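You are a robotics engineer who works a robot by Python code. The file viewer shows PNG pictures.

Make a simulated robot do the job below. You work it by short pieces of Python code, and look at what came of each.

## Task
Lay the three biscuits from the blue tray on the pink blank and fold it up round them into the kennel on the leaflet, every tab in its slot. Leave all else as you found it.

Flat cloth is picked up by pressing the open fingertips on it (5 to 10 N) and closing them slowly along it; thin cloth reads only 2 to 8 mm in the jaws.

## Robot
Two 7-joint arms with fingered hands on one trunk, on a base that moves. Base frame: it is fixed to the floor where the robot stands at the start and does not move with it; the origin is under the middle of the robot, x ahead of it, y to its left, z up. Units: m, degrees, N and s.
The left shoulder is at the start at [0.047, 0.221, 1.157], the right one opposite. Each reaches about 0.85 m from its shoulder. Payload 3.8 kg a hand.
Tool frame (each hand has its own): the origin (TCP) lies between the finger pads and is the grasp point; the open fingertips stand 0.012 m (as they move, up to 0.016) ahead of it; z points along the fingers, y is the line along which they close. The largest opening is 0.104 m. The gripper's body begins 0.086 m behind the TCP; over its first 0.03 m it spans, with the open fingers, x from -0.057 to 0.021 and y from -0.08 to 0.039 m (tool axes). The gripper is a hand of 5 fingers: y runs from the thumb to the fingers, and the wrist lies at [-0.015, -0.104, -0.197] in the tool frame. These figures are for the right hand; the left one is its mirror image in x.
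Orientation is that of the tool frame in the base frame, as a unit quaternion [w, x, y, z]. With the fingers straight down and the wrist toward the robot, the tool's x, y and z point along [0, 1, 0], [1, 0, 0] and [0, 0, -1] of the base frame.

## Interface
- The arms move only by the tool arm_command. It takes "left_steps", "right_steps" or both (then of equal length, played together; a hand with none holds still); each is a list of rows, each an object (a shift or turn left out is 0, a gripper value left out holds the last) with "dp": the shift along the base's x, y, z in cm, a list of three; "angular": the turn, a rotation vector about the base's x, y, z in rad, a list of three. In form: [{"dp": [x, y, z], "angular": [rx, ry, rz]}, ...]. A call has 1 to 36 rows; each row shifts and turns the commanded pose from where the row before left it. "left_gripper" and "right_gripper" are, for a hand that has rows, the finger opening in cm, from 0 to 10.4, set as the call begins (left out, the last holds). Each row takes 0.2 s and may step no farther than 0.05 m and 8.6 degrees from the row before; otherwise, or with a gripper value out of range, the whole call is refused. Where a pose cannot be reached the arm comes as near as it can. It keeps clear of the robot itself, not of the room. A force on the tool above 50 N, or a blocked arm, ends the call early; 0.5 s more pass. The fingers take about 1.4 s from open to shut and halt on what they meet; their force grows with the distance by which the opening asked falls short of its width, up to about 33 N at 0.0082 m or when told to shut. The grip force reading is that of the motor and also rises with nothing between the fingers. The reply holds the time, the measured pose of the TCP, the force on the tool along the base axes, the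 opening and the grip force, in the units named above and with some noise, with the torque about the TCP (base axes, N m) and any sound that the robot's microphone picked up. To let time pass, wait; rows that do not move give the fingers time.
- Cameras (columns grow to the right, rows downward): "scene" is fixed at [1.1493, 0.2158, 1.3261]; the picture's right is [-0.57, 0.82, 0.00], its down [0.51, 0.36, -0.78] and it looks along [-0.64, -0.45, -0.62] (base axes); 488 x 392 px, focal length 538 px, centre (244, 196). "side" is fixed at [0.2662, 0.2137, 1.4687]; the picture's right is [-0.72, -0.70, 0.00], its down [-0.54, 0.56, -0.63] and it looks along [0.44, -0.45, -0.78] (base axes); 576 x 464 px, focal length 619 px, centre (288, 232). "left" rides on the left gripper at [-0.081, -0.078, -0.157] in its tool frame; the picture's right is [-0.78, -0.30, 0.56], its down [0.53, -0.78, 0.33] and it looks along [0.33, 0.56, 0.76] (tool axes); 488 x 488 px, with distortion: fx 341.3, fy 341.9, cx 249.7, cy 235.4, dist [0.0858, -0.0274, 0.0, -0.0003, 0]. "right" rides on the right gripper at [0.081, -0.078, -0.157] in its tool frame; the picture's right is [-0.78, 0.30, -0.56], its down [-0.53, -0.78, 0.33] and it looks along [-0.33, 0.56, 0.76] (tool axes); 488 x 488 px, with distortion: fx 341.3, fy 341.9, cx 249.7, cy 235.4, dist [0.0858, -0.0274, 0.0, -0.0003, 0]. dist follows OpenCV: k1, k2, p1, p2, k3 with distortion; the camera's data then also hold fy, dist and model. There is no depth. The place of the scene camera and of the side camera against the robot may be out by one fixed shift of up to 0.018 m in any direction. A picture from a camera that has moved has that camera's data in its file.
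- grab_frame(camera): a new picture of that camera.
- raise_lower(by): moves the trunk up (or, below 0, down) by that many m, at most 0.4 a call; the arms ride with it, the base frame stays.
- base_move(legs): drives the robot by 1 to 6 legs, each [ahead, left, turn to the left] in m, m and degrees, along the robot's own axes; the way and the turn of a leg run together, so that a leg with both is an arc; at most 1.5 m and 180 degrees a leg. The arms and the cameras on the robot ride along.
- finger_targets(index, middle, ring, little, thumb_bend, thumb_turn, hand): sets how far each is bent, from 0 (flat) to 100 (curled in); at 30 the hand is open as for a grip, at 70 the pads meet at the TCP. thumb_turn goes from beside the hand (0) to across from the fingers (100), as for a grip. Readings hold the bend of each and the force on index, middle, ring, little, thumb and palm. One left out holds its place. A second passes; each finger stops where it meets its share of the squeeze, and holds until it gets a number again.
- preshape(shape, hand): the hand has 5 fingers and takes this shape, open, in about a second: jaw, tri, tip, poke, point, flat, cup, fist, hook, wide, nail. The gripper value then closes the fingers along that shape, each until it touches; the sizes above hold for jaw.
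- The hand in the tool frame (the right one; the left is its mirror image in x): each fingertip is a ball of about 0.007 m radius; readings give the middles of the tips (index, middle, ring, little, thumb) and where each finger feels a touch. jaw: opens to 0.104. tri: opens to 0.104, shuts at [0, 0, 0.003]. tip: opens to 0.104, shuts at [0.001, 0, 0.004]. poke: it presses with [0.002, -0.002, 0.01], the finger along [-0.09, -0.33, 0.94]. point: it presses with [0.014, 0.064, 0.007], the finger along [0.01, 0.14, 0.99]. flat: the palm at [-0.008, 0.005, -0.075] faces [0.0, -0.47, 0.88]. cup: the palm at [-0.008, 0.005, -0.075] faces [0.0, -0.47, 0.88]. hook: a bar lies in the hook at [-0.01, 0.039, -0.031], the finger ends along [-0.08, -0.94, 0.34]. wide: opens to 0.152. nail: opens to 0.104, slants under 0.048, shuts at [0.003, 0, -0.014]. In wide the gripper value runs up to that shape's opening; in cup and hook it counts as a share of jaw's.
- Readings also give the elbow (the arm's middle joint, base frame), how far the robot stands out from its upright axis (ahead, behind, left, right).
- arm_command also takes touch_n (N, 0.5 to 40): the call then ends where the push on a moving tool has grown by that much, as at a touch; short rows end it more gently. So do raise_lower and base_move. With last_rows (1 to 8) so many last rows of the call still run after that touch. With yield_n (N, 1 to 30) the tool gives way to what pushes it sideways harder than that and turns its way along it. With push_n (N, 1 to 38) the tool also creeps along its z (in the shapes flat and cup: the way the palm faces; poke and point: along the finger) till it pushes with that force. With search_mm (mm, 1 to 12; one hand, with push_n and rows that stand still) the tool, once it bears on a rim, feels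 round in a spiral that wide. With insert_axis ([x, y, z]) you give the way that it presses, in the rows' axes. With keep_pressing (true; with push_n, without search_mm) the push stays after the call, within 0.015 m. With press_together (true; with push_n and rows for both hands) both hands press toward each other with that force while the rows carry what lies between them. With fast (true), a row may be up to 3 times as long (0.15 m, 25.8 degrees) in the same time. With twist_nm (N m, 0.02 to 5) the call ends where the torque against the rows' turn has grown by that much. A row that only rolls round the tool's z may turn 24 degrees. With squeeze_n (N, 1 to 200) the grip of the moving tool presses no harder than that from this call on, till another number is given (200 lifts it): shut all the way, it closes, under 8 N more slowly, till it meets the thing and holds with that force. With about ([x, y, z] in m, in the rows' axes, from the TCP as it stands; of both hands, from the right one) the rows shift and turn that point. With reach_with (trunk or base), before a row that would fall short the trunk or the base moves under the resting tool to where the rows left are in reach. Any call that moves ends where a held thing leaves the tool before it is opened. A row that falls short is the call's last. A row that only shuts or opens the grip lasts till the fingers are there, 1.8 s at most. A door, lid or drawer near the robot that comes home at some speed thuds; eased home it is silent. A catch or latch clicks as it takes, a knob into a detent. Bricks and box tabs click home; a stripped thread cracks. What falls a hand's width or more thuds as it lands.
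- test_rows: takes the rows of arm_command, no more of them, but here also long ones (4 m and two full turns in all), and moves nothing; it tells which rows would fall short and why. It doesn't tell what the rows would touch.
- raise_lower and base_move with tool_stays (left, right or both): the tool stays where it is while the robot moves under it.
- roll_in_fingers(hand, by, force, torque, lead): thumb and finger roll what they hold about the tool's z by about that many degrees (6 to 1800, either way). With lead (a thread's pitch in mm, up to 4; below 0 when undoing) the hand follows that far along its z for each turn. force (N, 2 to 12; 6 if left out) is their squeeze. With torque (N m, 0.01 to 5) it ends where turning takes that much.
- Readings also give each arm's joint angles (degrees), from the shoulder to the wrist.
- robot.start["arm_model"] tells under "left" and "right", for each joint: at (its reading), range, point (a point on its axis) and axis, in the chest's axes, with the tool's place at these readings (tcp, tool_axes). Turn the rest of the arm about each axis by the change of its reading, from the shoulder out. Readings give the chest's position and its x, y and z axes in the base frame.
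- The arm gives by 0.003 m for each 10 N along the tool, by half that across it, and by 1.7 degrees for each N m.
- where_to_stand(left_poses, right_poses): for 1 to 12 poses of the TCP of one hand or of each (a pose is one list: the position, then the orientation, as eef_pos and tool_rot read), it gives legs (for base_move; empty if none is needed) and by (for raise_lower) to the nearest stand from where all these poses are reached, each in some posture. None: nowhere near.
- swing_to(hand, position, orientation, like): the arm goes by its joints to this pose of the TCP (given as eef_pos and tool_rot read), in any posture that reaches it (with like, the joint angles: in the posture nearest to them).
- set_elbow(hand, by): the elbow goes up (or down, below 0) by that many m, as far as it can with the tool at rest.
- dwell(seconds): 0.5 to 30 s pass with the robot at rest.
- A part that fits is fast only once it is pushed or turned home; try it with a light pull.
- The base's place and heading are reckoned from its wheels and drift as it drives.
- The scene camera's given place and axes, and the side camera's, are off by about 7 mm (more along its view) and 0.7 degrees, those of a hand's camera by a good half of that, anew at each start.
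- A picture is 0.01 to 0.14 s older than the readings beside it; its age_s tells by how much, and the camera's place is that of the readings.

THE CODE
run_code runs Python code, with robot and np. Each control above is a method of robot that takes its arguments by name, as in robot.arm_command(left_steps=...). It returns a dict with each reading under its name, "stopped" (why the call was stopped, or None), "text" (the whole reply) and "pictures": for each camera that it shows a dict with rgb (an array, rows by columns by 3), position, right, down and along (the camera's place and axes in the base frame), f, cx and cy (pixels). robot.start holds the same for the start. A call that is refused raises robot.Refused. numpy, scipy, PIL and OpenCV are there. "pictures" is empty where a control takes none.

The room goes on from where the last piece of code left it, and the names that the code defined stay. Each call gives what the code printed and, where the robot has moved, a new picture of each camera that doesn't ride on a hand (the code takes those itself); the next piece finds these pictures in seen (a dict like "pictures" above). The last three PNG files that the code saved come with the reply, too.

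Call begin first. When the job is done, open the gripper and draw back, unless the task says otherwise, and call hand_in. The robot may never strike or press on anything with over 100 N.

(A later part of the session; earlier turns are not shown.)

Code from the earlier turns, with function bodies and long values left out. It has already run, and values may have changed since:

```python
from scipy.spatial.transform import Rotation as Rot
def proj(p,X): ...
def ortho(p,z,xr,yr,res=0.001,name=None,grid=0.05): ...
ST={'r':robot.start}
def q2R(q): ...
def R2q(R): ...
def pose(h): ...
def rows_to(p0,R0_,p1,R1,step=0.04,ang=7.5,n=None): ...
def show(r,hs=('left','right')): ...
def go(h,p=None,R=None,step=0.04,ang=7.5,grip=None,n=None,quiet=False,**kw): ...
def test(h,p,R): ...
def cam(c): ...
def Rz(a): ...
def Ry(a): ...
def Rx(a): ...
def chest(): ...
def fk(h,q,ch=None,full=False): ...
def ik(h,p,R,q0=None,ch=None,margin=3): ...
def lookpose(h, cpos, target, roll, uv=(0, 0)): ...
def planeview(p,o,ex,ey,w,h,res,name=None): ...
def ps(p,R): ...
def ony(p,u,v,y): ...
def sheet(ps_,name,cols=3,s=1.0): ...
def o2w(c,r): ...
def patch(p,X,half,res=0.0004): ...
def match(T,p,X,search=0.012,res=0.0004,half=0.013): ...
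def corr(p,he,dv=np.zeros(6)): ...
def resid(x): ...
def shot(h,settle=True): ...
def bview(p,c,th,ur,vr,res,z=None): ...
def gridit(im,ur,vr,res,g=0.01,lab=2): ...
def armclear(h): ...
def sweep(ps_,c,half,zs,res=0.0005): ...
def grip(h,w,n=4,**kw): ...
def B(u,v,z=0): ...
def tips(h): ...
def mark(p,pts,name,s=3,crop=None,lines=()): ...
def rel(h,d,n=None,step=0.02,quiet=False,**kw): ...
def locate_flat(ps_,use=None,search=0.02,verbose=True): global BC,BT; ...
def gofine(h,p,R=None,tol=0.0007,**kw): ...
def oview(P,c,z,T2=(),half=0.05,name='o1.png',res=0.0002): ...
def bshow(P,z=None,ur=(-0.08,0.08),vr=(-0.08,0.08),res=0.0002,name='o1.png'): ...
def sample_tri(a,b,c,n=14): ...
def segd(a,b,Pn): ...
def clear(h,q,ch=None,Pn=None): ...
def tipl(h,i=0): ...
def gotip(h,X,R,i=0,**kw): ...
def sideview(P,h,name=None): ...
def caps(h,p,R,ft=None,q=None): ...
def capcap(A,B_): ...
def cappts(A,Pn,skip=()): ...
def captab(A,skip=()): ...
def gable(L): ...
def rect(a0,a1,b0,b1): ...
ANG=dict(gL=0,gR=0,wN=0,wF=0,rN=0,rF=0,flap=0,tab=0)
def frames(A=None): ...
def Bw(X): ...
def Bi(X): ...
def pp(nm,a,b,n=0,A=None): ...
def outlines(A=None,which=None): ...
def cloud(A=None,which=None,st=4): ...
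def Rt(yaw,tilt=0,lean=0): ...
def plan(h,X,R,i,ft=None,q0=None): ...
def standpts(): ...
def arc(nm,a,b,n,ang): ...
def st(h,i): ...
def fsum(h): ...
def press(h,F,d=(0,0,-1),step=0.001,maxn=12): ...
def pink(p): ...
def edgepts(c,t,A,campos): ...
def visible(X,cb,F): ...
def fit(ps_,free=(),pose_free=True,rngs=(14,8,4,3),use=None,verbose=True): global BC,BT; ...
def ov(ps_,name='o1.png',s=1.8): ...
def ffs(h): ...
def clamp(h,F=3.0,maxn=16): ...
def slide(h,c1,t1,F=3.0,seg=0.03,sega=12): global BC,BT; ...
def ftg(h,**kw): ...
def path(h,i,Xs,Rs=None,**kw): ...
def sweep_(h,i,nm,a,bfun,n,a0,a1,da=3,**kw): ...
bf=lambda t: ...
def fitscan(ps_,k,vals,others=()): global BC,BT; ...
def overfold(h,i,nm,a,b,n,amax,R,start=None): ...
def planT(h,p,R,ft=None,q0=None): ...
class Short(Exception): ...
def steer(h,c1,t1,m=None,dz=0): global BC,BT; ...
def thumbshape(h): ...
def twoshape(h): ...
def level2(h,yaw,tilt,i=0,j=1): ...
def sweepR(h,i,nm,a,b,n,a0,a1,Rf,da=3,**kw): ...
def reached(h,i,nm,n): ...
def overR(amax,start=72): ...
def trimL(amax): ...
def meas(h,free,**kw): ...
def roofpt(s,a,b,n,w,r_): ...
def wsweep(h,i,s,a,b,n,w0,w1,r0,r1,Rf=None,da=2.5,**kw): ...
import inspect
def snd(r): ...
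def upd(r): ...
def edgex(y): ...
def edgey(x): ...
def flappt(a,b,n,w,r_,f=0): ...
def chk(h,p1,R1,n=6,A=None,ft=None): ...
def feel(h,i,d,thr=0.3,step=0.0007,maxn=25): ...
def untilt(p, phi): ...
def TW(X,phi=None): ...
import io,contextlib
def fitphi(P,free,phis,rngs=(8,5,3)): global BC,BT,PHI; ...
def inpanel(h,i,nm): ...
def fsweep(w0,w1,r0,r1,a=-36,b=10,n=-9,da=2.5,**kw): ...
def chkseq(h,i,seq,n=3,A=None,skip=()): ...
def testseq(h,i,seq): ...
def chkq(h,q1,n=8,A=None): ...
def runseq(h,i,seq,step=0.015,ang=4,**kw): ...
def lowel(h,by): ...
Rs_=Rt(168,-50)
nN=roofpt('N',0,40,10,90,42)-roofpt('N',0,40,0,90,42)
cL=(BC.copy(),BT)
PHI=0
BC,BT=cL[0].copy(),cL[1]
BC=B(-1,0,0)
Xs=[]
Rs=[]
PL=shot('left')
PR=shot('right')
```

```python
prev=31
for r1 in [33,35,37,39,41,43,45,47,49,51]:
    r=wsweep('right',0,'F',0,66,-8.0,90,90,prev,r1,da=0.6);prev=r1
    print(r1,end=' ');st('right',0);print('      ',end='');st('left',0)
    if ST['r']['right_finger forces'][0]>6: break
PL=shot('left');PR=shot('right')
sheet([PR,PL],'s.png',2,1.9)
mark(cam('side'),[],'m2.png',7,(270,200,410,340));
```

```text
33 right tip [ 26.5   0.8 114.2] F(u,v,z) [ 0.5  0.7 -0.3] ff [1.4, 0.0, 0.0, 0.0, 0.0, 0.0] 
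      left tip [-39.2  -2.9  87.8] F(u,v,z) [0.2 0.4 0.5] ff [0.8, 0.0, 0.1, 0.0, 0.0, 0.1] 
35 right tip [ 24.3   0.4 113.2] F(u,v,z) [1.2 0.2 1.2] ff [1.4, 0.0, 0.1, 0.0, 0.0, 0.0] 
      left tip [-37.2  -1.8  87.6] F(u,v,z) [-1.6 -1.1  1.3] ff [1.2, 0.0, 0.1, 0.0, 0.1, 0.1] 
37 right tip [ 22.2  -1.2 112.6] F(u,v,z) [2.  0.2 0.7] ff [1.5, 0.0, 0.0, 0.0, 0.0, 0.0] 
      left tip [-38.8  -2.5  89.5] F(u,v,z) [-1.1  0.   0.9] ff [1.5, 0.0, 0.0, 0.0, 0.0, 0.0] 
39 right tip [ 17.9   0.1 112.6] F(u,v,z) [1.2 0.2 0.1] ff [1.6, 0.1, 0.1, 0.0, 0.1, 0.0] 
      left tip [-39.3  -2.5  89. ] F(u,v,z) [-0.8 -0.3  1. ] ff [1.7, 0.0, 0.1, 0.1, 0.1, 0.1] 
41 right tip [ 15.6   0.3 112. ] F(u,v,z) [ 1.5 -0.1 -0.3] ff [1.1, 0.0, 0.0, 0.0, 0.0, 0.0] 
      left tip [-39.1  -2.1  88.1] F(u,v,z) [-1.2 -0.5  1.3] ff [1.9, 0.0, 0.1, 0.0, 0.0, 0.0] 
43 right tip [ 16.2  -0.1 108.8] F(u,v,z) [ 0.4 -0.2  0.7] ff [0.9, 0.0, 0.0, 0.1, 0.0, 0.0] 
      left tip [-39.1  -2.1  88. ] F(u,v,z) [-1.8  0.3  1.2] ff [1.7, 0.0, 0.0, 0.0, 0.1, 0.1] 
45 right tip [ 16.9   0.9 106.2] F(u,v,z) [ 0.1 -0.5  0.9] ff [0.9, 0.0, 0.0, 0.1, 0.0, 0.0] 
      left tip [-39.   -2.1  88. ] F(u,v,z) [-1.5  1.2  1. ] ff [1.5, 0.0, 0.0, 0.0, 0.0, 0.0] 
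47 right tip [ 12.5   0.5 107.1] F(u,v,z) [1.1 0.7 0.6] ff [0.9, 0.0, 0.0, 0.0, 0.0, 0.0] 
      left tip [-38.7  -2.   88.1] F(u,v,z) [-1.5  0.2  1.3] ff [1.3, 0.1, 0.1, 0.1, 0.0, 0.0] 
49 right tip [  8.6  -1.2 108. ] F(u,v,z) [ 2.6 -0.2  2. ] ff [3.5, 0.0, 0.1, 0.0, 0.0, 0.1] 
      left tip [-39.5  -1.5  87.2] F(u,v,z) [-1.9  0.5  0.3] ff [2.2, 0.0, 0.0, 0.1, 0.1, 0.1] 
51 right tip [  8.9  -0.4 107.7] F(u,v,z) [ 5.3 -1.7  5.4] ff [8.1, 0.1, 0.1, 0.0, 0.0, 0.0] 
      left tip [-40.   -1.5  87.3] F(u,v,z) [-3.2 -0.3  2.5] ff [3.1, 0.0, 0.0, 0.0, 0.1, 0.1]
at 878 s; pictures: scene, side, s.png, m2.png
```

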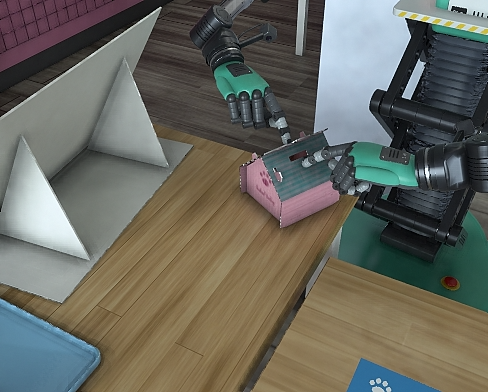

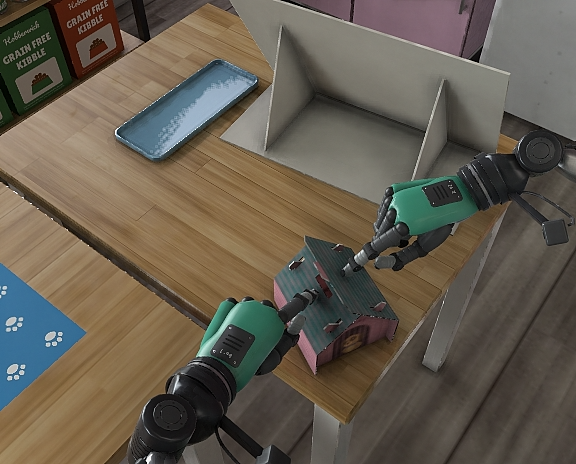

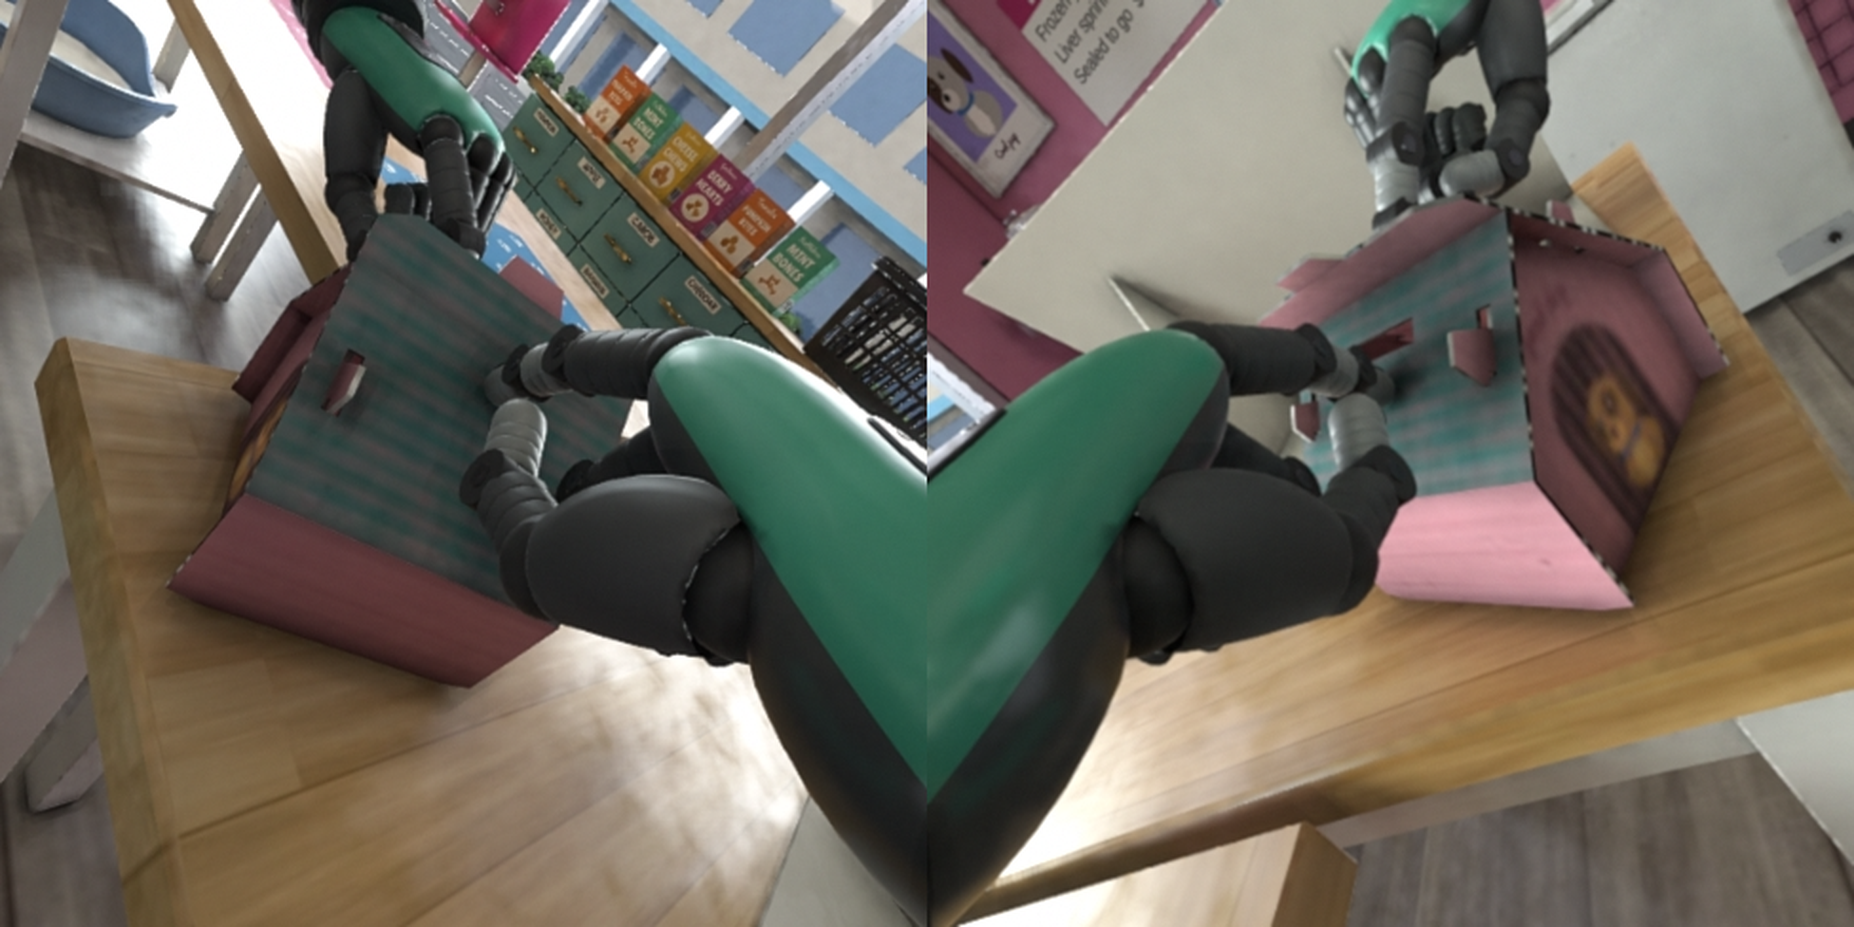

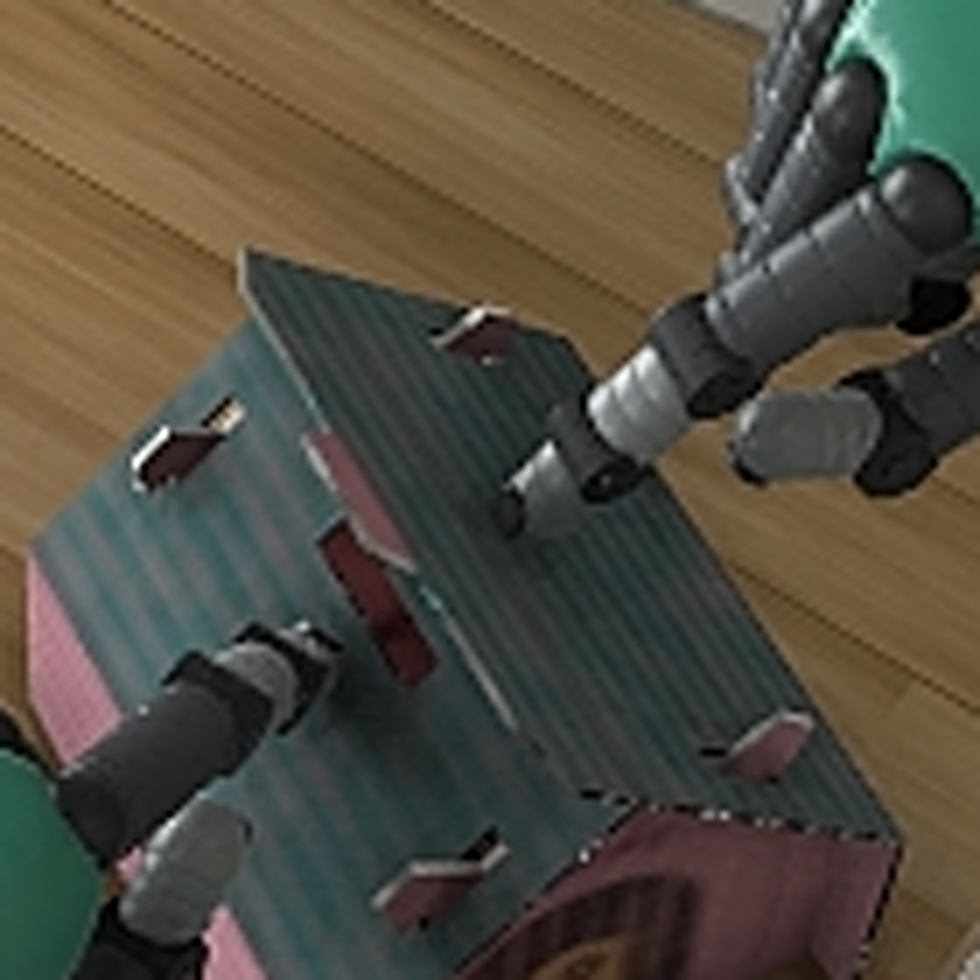

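```python
nF=roofpt('F',0,40,10,90,45)-roofpt('F',0,40,0,90,45);nF/=np.linalg.norm(nF)
nN=roofpt('N',0,40,10,90,45)-roofpt('N',0,40,0,90,45);nN/=np.linalg.norm(nN)
def both(dl,dr,n,**kw):
    return upd(robot.arm_command(left_steps=[{'dp':[float(t) for t in np.array(dl)/n*100]}]*n,right_steps=[{'dp':[float(t) for t in np.array(dr)/n*100]}]*n,**kw))
both(-nN*0.004,-nF*0.008,8);st('right',0);st('left',0)
both(-nN*0.02+np.array([0,0,-0.005]),-nF*0.02,6);st('right',0);st('left',0)
PL=shot('left');PR=shot('right');ANG.update(wF=90,rF=42,wN=90,rN=42)
sheet([PR,PL],'s.png',2,1.9)
mark(cam('side'),[],'m2.png',7,(270,220,410,380));
```

```text
right tip [ 14.1   0.  106.4] F(u,v,z) [-0.6 -0.1  0.6] ff [0.3, 0.0, 0.0, 0.0, 0.0, 0.1] 
left tip [-41.2  -0.6  90.5] F(u,v,z) [-0.1 -0.9  0. ] ff [0.5, 0.0, 0.1, 0.0, 0.0, 0.0] 
right tip [ 28.2  -0.5 119.9] F(u,v,z) [0.4 0.7 0.5] ff [0.0, 0.1, 0.0, 0.0, 0.0, 0.1] 
left tip [-55.4  -2.8  98.3] F(u,v,z) [ 0.4 -0.3 -0.2] ff [0.0, 0.0, 0.1, 0.0, 0.1, 0.0]
at 883 s; pictures: scene, side, s.png, m2.png
```

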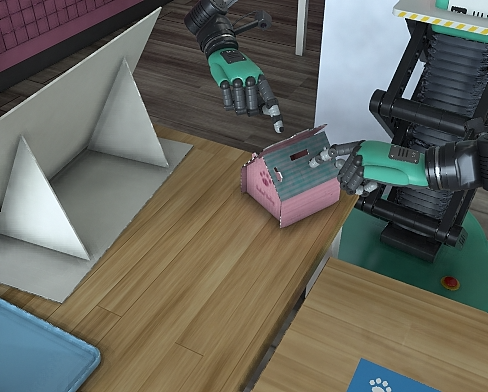

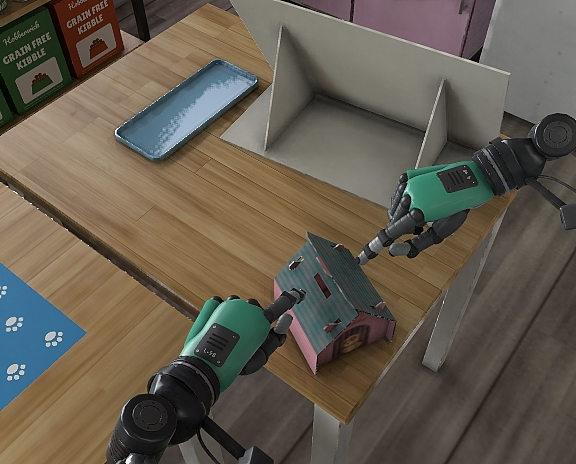

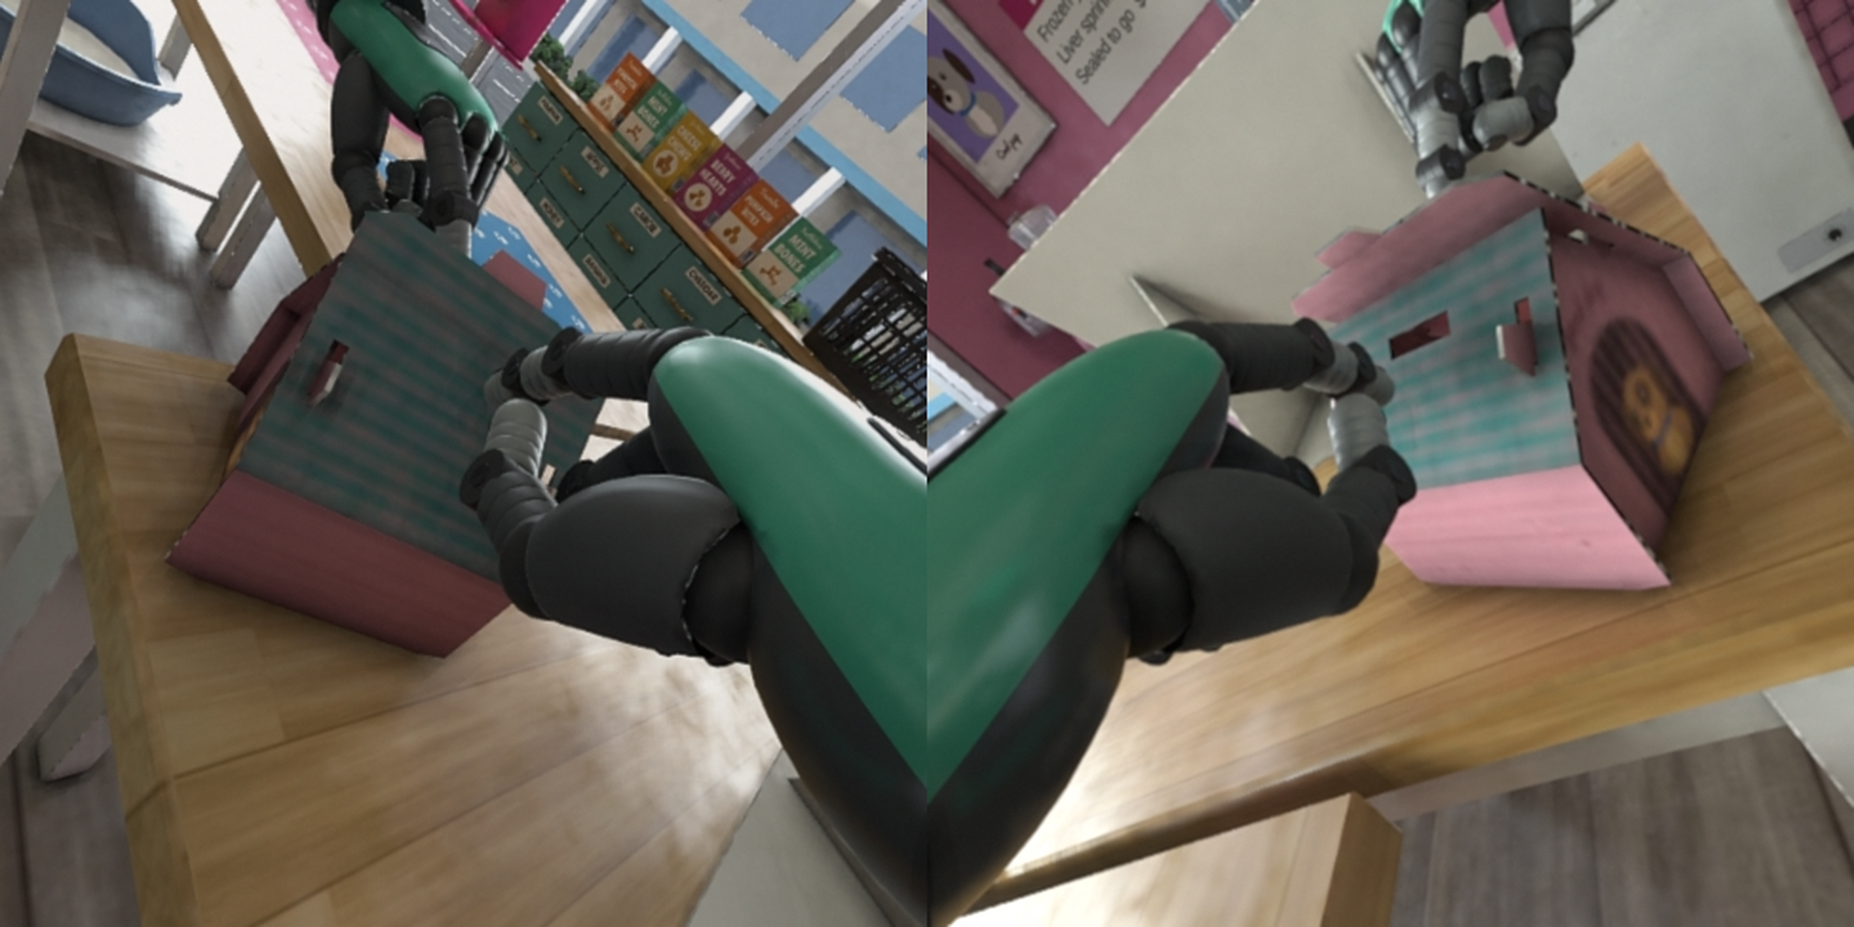

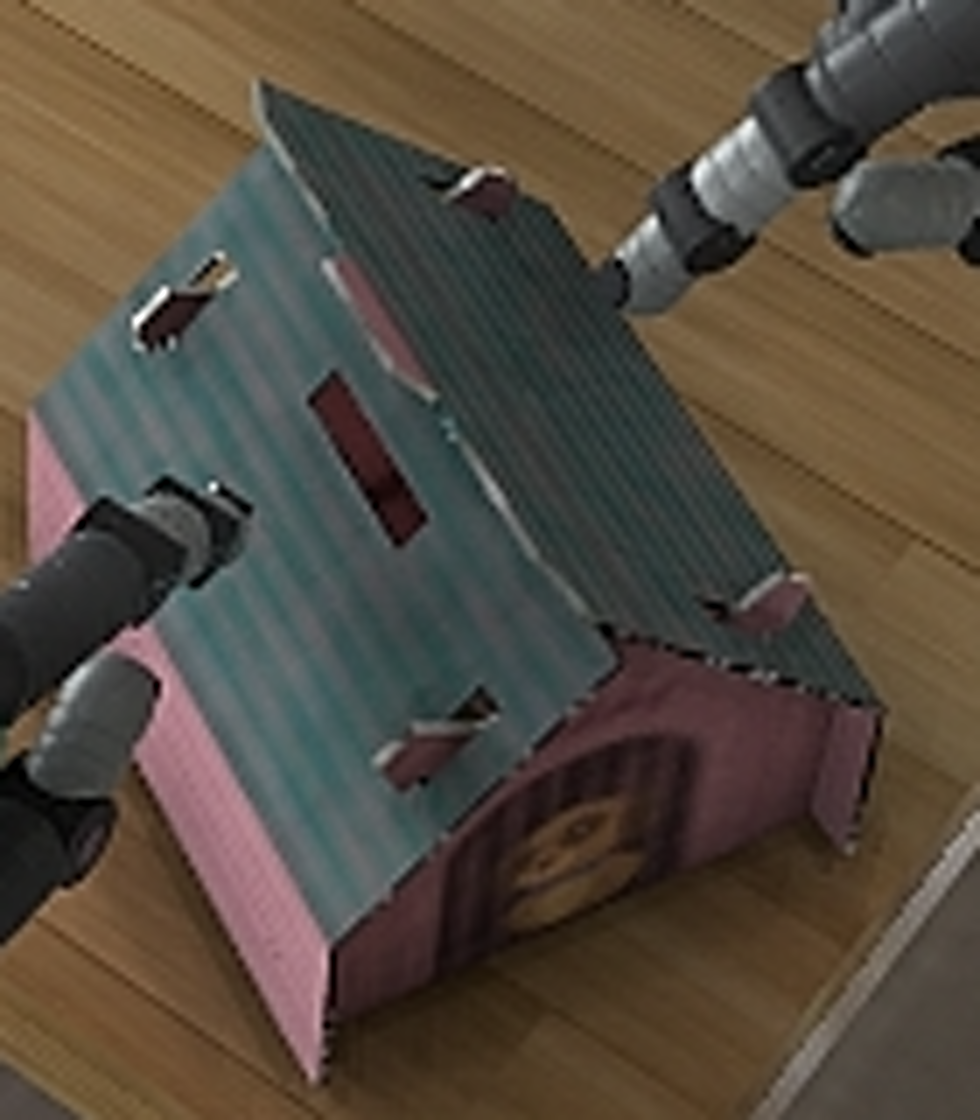

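```python
Rb=Rt(32,-45)
seq=[(B(-70,0,125),Rt(34,-38)),(B(-50,0,160),Rb)]
chkseq('left',0,seq+[(B(-24,0,152),Rb),(B(-22,0,122),Rb)],n=1)
runseq('left',0,seq,touch_n=3)
PL=shot('left');PR=shot('right');ANG.update(wF=90,rF=42,wN=90,rN=42,flap=0,tab=0)
BC=B(-2,0,0)
fit([PL],['rF'],rngs=(10,6,4,3));cL=(BC.copy(),BT)
ov([PL],'o1.png',3)
```

```text
1.0 e 0.0 box (0.043, 'index') stand (0.303, 'index') other (0.083, 'index', 'index') tab (0.092, 'thumbbase') [ 49.  30. -52.  72. 124. -47. -84.]
1.0 e 0.0 box (0.025, 'index') stand (0.295, 'index') other (0.073, 'index', 'index') tab (0.113, 'thumbbase') [ 47.  28. -48.  72. 128. -49. -88.]
1.0 e 0.0 box (0.003, 'index') stand (0.272, 'index') other (0.046, 'index', 'index') tab (0.105, 'thumbbase') [ 46.  26. -50.  73. 127. -46. -87.]
1.0 e 0.0 box (0.005, 'index') stand (0.262, 'index') other (0.035, 'index', 'index') tab (0.075, 'thumbbase') [ 45.  23. -49.  68. 128. -48. -93.]
left [-50.7   0.2 160. ] [47.2, 28.1, -48.9, 72.6, 128.5, -48.5, -87.5] [0.2116, 0.3127, 0.962]
fit [ 0.5141 -0.1315] -111.37 {'rF': (41.6, 20, 26)} inl 136 / 151
at 888 s; pictures: scene, side, o1.png
```

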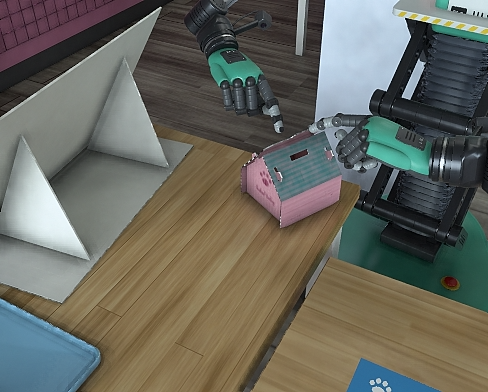

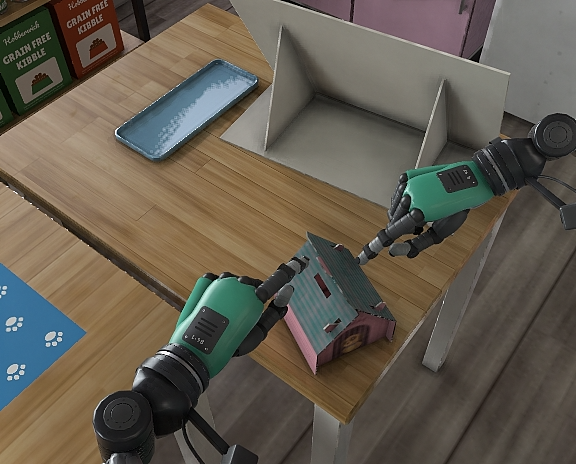

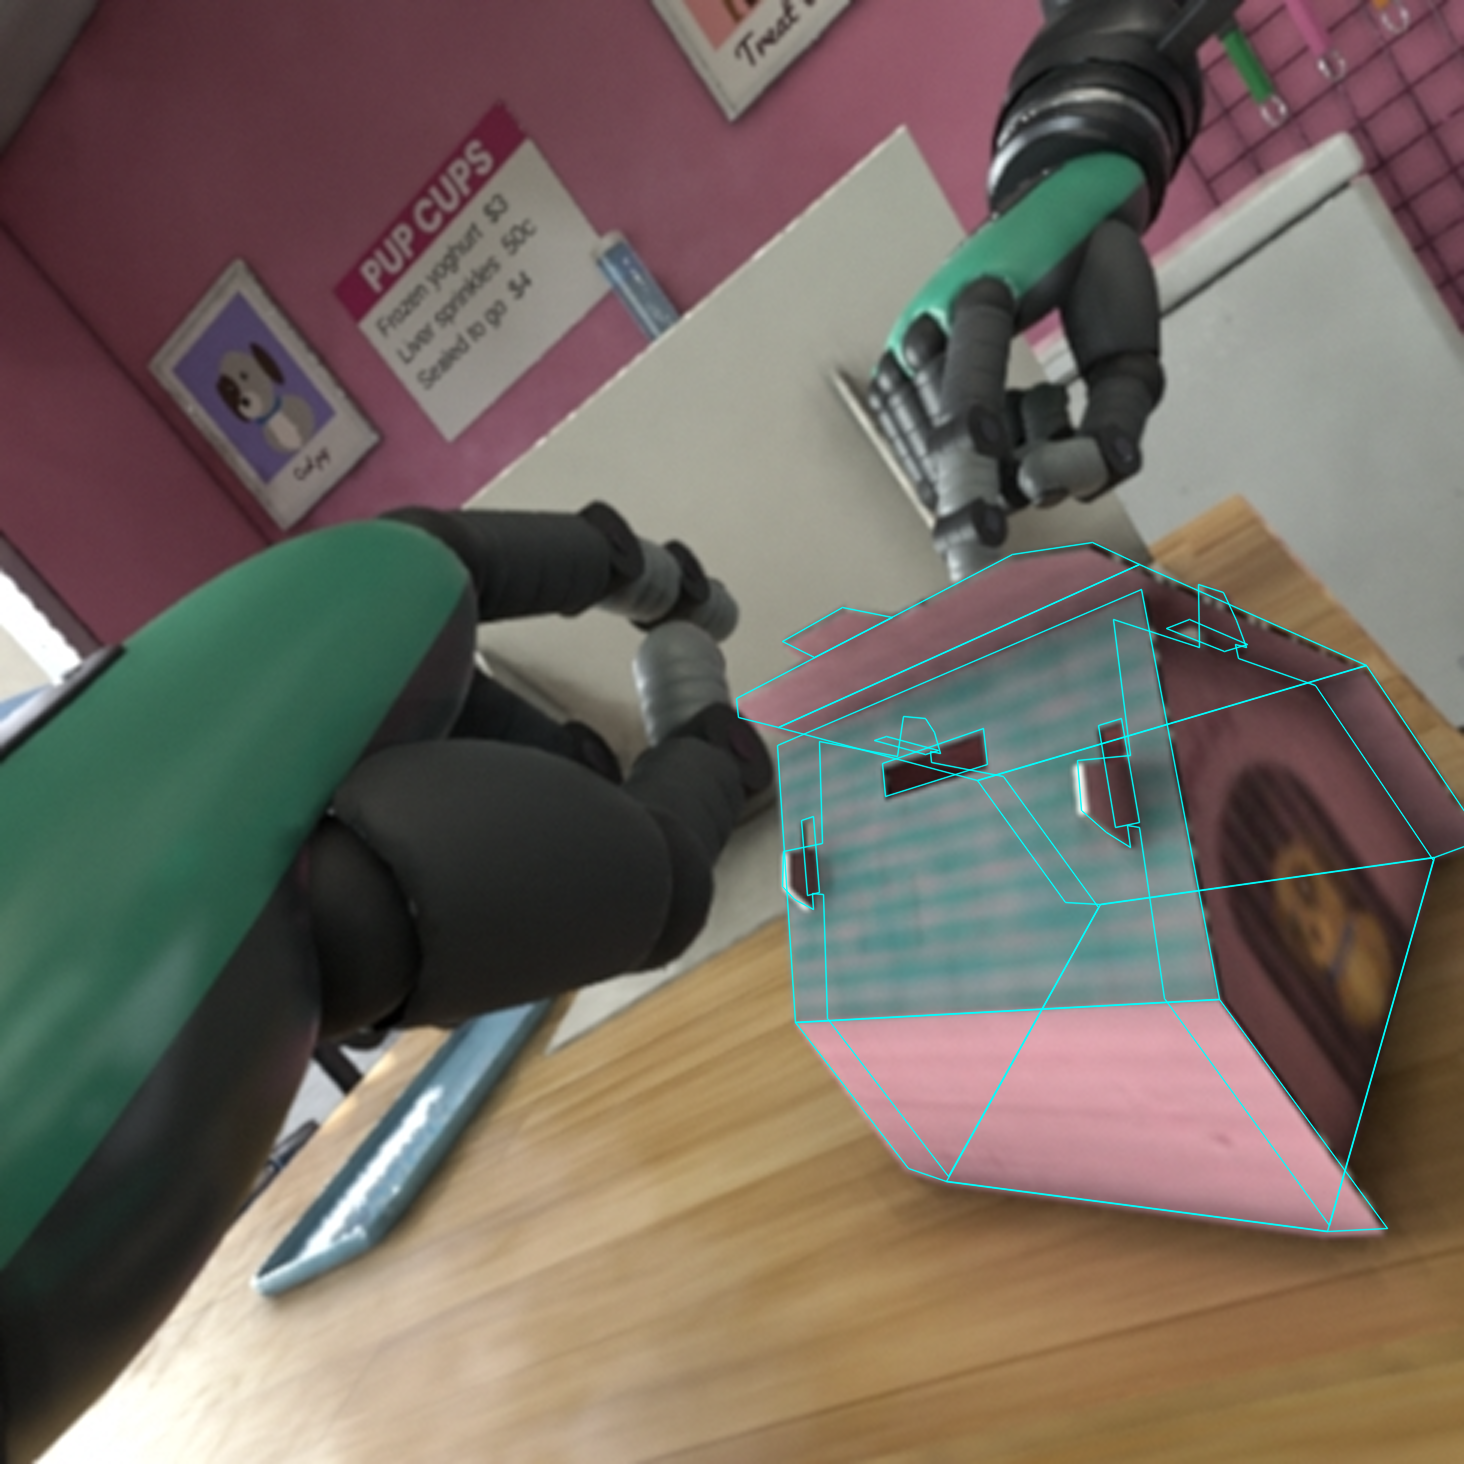

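```python
def tabpt(b,n,rF,f,t,a=0): return pp('tab',a,b,n,{'rF':rF,'flap':f,'tab':t,'wF':90})
def ball(rF,f,t,b_end=9.5):
    # ball centre (blank frame, mm) that pushes the tab; first on its tip from above, later on its outer face
    tot=90+rF+f+t;nang=tot-90   # direction of the outer normal
    d=max(98,nang)
    if nang<98: return tabpt(12,0,rF,f,t)+7.4*np.array([np.cos(np.radians(d)),0,np.sin(np.radians(d))])
    b=max(b_end,12-(nang-98)/12);return tabpt(b,-7.7,rF,f,t)
for a_ in [(42,0,0),(45.5,0,0),(45.5,8,15),(45.5,10,30),(45.5,10,45),(45.5,10,60),(45.5,8,90),(45.5,3,120),(45.5,0,150)]: print(a_,ball(*a_).round(1))
r=path('right',0,[roofpt('F',0,62,n,90,42) for n in (-16,-9.5)]);st('right',0)
X0=ball(42,0,0)
r=path('left',0,[Bw(X0+[-6,0,10]),Bw(X0+[0,0,3])]);st('left',0)
ims=[]
def crop(P,X,s=5,hw=70,lines=()):
    c=proj(P,X).astype(int);x0=int(np.clip(c[0]-hw,0,488-2*hw));y0=int(np.clip(c[1]-hw,0,488-2*hw))
    return mark(P,[tips('left')[0]],None,s,(x0,y0,x0+2*hw,y0+2*hw),lines)
for X in [X0,(X0+ball(45.5,0,0))/2,ball(45.5,0,0),ball(45.5,5,8),ball(45.5,8,15)]:
    r=path('left',0,[Bw(X)]);st('left',0)
    PL=shot('left');ims.append(crop(PL,B(-15,-15,120),4,75))
sheet(ims,'s.png',3)
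```

```text
(42, 0, 0) [-23.6   0.  149. ]
(45.5, 0, 0) [-28.8   0.  144.1]
(45.5, 8, 15) [-33.4   0.  137.7]
(45.5, 10, 30) [-34.7   0.  133.6]
(45.5, 10, 45) [-34.7   0.  130.8]
(45.5, 10, 60) [-34.5   0.  127.8]
(45.5, 8, 90) [-33.1   0.  123. ]
(45.5, 3, 120) [-29.4   0.  119.8]
(45.5, 0, 150) [-24.1   0.  117.2]
right tip [ 20.6   1.  108. ] F(u,v,z) [-0.  -0.4 -0.3] ff [0.0, 0.1, 0.1, 0.1, 0.0, 0.0] 
left tip [-21.7   0.3 152.2] F(u,v,z) [ 0.3 -0.3  0.5] ff [0.0, 0.0, 0.0, 0.1, 0.0, 0.0] 
left tip [-24.5  -0.5 150.3] F(u,v,z) [ 0.5 -1.1 -0.5] ff [0.0, 0.0, 0.1, 0.0, 0.0, 0.1] 
left tip [-25.9  -1.8 147.4] F(u,v,z) [-0.2 -0.8  0.4] ff [0.2, 0.0, 0.0, 0.0, 0.0, 0.1] 
left tip [-30.9   1.4 142.5] F(u,v,z) [ 1.3  0.6 -0.4] ff [0.0, 0.0, 0.1, 0.0, 0.1, 0.0] 
left tip [-29.1   0.1 141.4] F(u,v,z) [-1.2  0.2  0.9] ff [0.4, 0.0, 0.1, 0.1, 0.0, 0.1] 
left tip [-35.8   0.4 134.8] F(u,v,z) [-0.1  0.1  0.9] ff [0.1, 0.0, 0.1, 0.0, 0.1, 0.0]
at 895 s; pictures: scene, side, s.png
```

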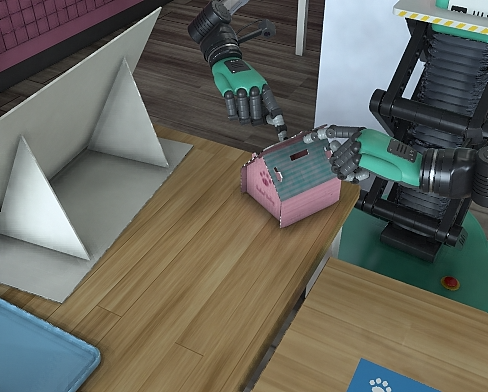

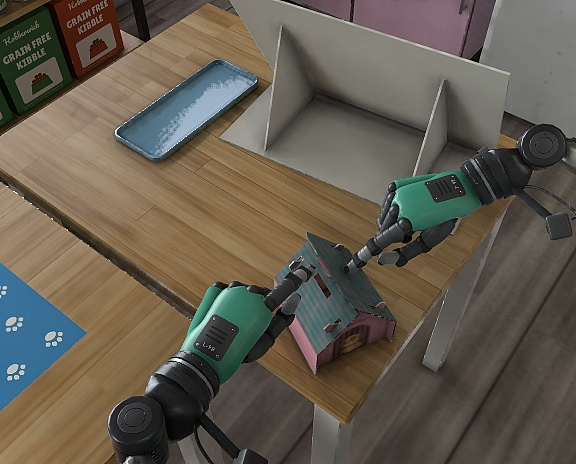

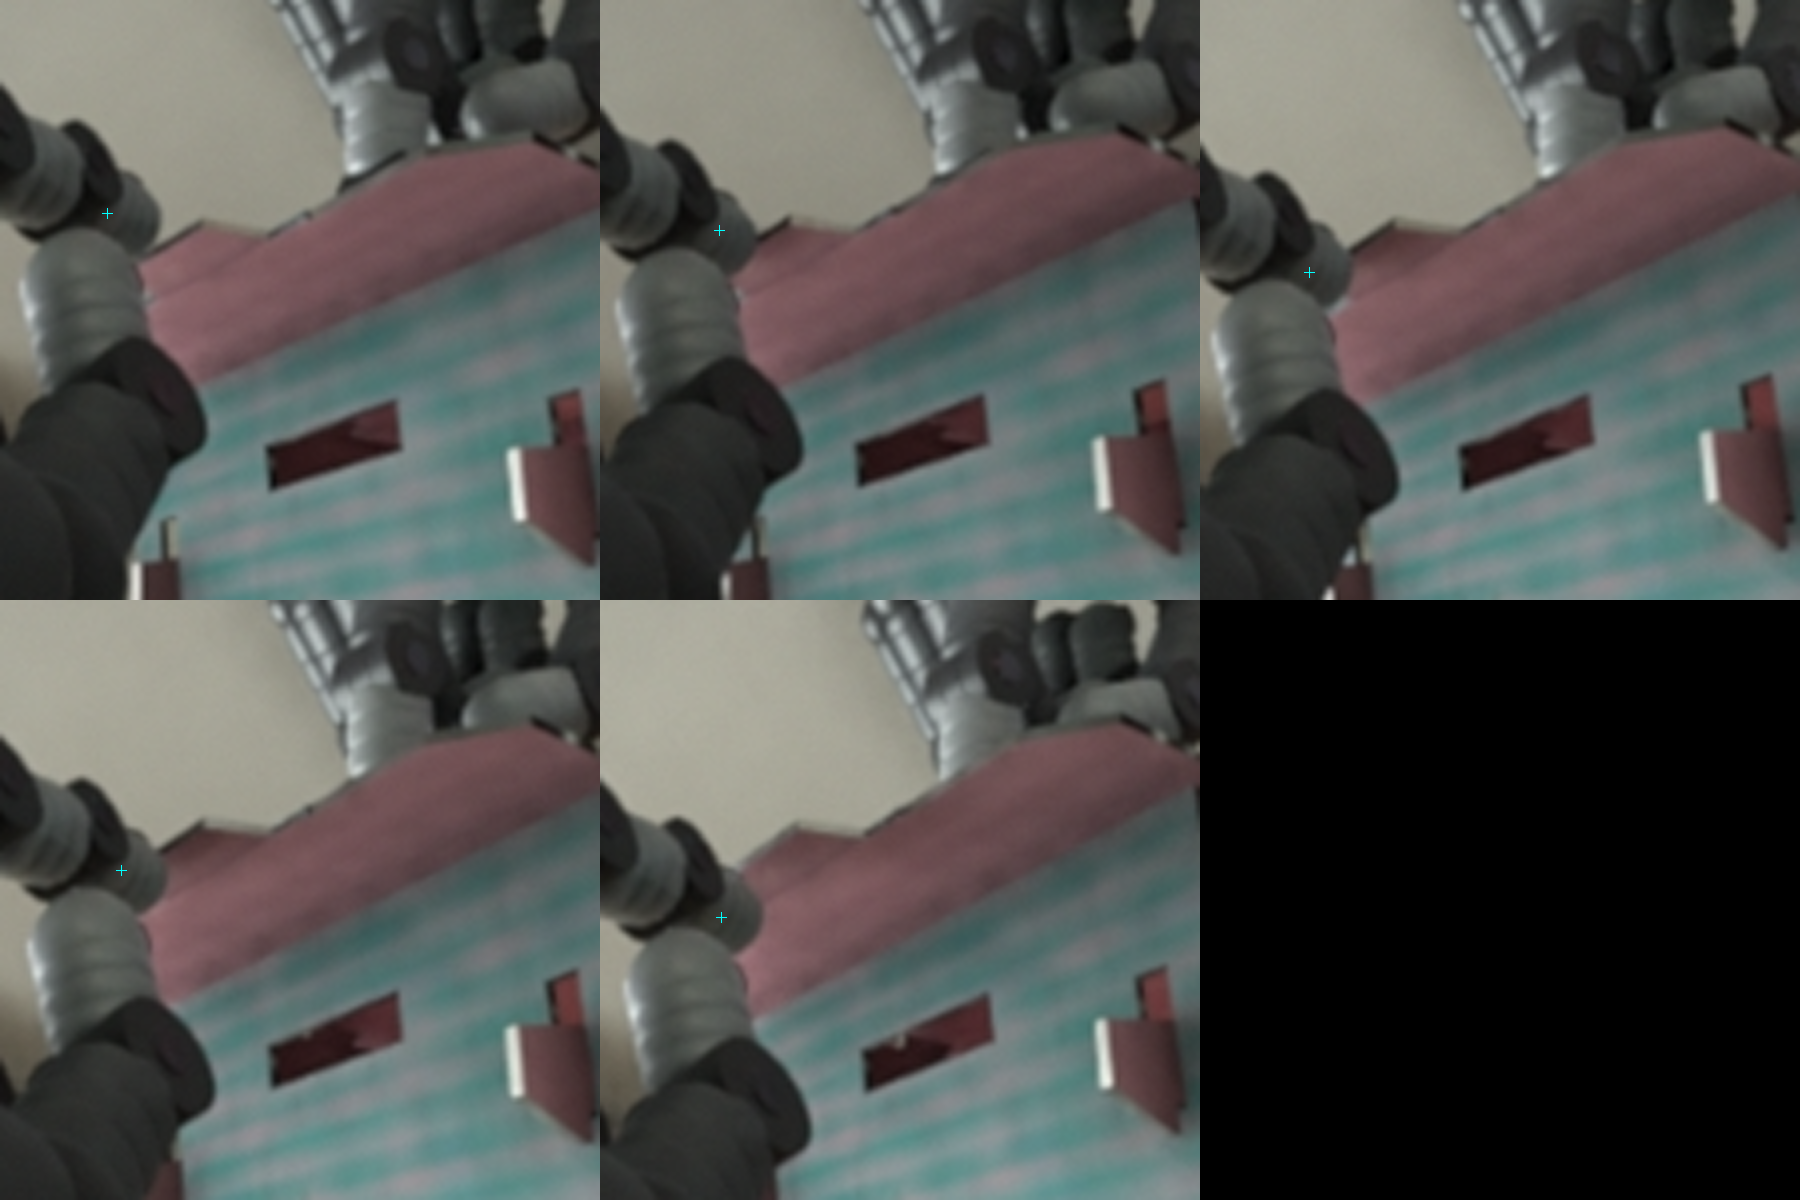

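```python
d=Rz(BT)@np.array([-0.02,0,-0.005]);rel('left',d,n=5,quiet=True)
S=[];SR=[];CP=[]
for k in range(10):
    r=upd(robot.dwell(seconds=0.5));S.append(np.r_[r['left_eef_pos'],r['right_eef_pos']]);SR.append(Rot.from_matrix(pose('left')[1]).as_rotvec())
    p=cam('left');CP.append(np.r_[p['position'],p['along']])
S=np.array(S);print('pos sd mm',(S.std(0)*1000).round(2));print(((S-S.mean(0))*1000).round(1))
print('rot sd',np.degrees(np.std(SR,0)).round(2));print('cam sd',(np.std(CP,0)*1000).round(2))
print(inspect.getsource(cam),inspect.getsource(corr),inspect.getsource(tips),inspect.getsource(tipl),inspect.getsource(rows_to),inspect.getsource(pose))
```

```text
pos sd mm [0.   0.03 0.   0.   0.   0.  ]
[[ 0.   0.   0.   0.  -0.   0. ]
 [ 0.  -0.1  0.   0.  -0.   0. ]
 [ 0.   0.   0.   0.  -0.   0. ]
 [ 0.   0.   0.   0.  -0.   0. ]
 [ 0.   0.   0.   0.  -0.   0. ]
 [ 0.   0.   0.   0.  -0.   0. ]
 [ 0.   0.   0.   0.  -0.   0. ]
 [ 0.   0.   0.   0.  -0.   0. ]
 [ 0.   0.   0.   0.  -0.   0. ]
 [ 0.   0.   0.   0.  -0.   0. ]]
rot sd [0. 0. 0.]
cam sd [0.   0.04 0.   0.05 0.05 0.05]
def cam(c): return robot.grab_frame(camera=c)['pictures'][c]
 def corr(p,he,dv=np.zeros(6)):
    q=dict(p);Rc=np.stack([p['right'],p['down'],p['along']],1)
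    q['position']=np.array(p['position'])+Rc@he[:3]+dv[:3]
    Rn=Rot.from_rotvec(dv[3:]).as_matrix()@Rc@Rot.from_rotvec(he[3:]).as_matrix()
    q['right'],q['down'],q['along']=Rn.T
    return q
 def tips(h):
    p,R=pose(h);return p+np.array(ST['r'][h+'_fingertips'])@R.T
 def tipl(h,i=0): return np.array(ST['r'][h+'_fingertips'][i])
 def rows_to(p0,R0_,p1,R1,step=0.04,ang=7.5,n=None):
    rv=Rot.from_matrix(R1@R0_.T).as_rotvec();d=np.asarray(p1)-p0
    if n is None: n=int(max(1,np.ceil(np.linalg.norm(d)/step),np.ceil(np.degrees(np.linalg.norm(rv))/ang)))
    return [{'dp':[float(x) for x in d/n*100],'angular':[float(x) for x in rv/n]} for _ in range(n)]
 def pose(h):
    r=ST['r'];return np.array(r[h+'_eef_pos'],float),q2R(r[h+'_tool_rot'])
at 901 s; pictures: scene, side
```

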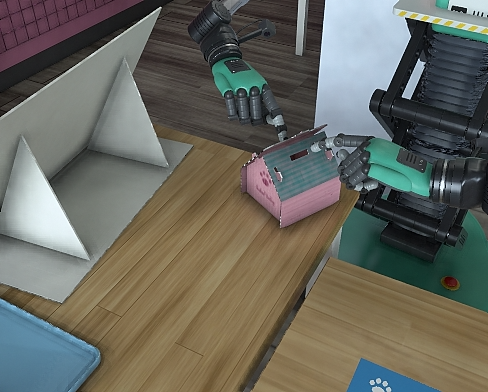

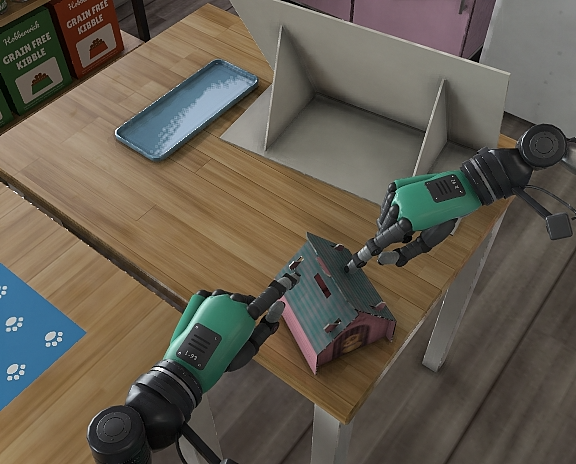

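```python
X0=Bi(tips('left')[0]);print(X0.round(1));c=np.zeros(3)
for d in [(-1,0,0)]*4+[(0,0,1)]*4+[(0,0,-1)]*4+[(-3,0,0),(3,0,0),(0,0,3),(0,0,-3)]:
    c+=d;r=rel('left',Rz(BT)@np.array(d)/1000,n=1,quiet=True);a=Bi(tips('left')[0])-X0
    upd(robot.dwell(seconds=0.5));b=Bi(tips('left')[0])-X0
    print(c,(a-c).round(1),(b-c).round(1))
```

```text
[-53.3   1.6 132.2]
[-1.  0.  0.] [-2.1 -0.3  0.1] [-2.2 -0.3  0.2]
[-2.  0.  0.] [-1.2  1.   1.2] [-1.3  1.1  1.2]
[-3.  0.  0.] [-0.9 -1.6 -0.8] [-0.9 -1.6 -0.8]
[-4.  0.  0.] [-1.  -0.7 -0.3] [-0.9 -0.6 -0.3]
[-4.  0.  1.] [-1.1 -0.7 -0.3] [-1.2 -0.7 -0.5]
[-4.  0.  2.] [-2.1 -1.2 -0.6] [-2.2 -1.1 -0.6]
[-4.  0.  3.] [-1.7  0.3 -0.7] [-1.8  0.4 -0.6]
[-4.  0.  4.] [-0.8  0.2 -0. ] [-1.   0.2 -0.1]
[-4.  0.  3.] [-2.2 -2.   0.5] [-2.2 -1.8  0. ]
[-4.  0.  2.] [-1.2 -0.1  1.2] [-1.1 -0.1  1.3]
[-4.  0.  1.] [-1.3  0.2  1.7] [-1.2  0.2  1.7]
[-4.  0.  0.] [-1.9 -0.5 -0.3] [-1.7 -0.5 -0.2]
[-7.  0.  0.] [-2.4 -1.5  0.3] [-2.5 -1.4  0. ]
[-4.  0.  0.] [-1.9 -1.  -0.5] [-2.  -0.9 -0.3]
[-4.  0.  3.] [-1.  -0.3 -0.9] [-1.3 -0.3 -1. ]
[-4.  0.  0.] [-1.4 -0.1 -1.5] [-1.2 -0.1 -1.5]
at 918 s; pictures: scene, side
```

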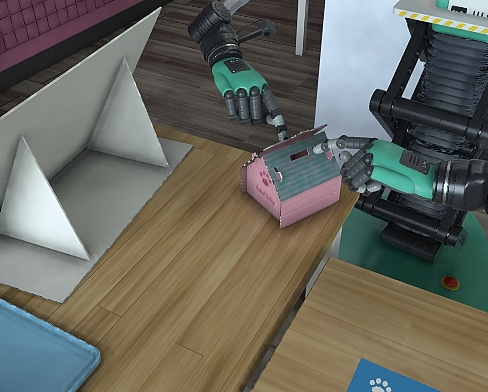

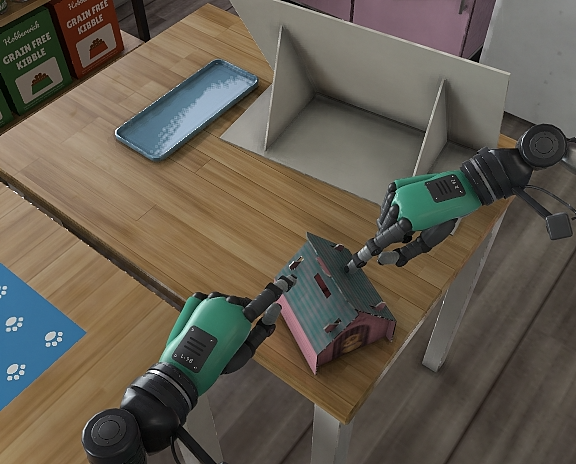

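```python
CM={}
def calib(h,n=6):
    # commanded tip position, as the mean of several landings
    X=[];c=np.zeros(3)
    for k in range(n):
        d=np.array([0,0,0.0004*(1 if k%2==0 else -1)]);c+=d;rel(h,d,n=1,quiet=True);X.append(tips(h)[0]-c)
    CM[h]=np.mean(X,0)+c;print(h,'cmd tip',Bi(CM[h]).round(1),'sd',(np.std(X,0)*1000).round(1))
def pathc(h,Xs,step=0.004,**kw):
    rows=[];a=CM[h].copy()
    for X in Xs:
        X=np.array(X);n=int(max(1,np.ceil(np.linalg.norm(X-a)/step)));rows+=[{'dp':[float(t) for t in (X-a)/n*100]}]*n;a=X
    while rows:
        r=upd(robot.arm_command(**{h+'_steps':rows[:36]},**kw));rows=rows[36:]
        if r.get('stopped'): print('STOP',r['stopped']);a=tips(h)[0];break
    CM[h]=a;return r
c=np.zeros(3);E=[];Fq=[]
for k in range(8):
    d=np.array([0,0,0.0004*(1 if k%2==0 else -1)]);c+=d;rel('left',d,n=1,quiet=True)
    PL=shot('left');E.append(tips('left')[0]-c)
    with contextlib.redirect_stdout(io.StringIO()): fit([PL],['rF'],rngs=(6,4,3))
    Fq.append(np.r_[BC[:2]*1000,BT,ANG['rF']])
E=np.array(E);CM['left']=E.mean(0)+c
for e,f in zip(E-E.mean(0),Fq): print((e*1000).round(1),f.round(1))
Fq=np.array(Fq);BC=np.r_[Fq[:,:2].mean(0)/1000,0.7403];BT=Fq[:,2].mean();cL=(BC.copy(),BT);print(BC,BT,Fq.std(0))
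```

```text
[-0.3  0.5 -0.4] [ 513.8 -131.  -111.3   42. ]
[-0.3  0.6 -0.1] [ 513.8 -130.8 -111.4   42. ]
[-0.3  0.5 -0.5] [ 513.8 -131.  -111.3   42. ]
[-0.3  0.5 -0.1] [ 513.8 -131.  -111.4   42. ]
[-0.3  0.5 -0.5] [ 513.8 -130.9 -111.3   42.1]
[-0.1  0.5 -0.5] [ 513.8 -131.  -111.4   42. ]
[ 0.7 -1.6  0.6] [ 513.4 -133.1 -111.3   41.4]
[ 0.7 -1.6  1.1] [ 513.2 -132.9 -111.4   41.4]
[ 0.5137 -0.1315  0.7403] -111.35255556100036 [0.2117 0.894  0.0207 0.2719]
at 925 s; pictures: scene, side
```

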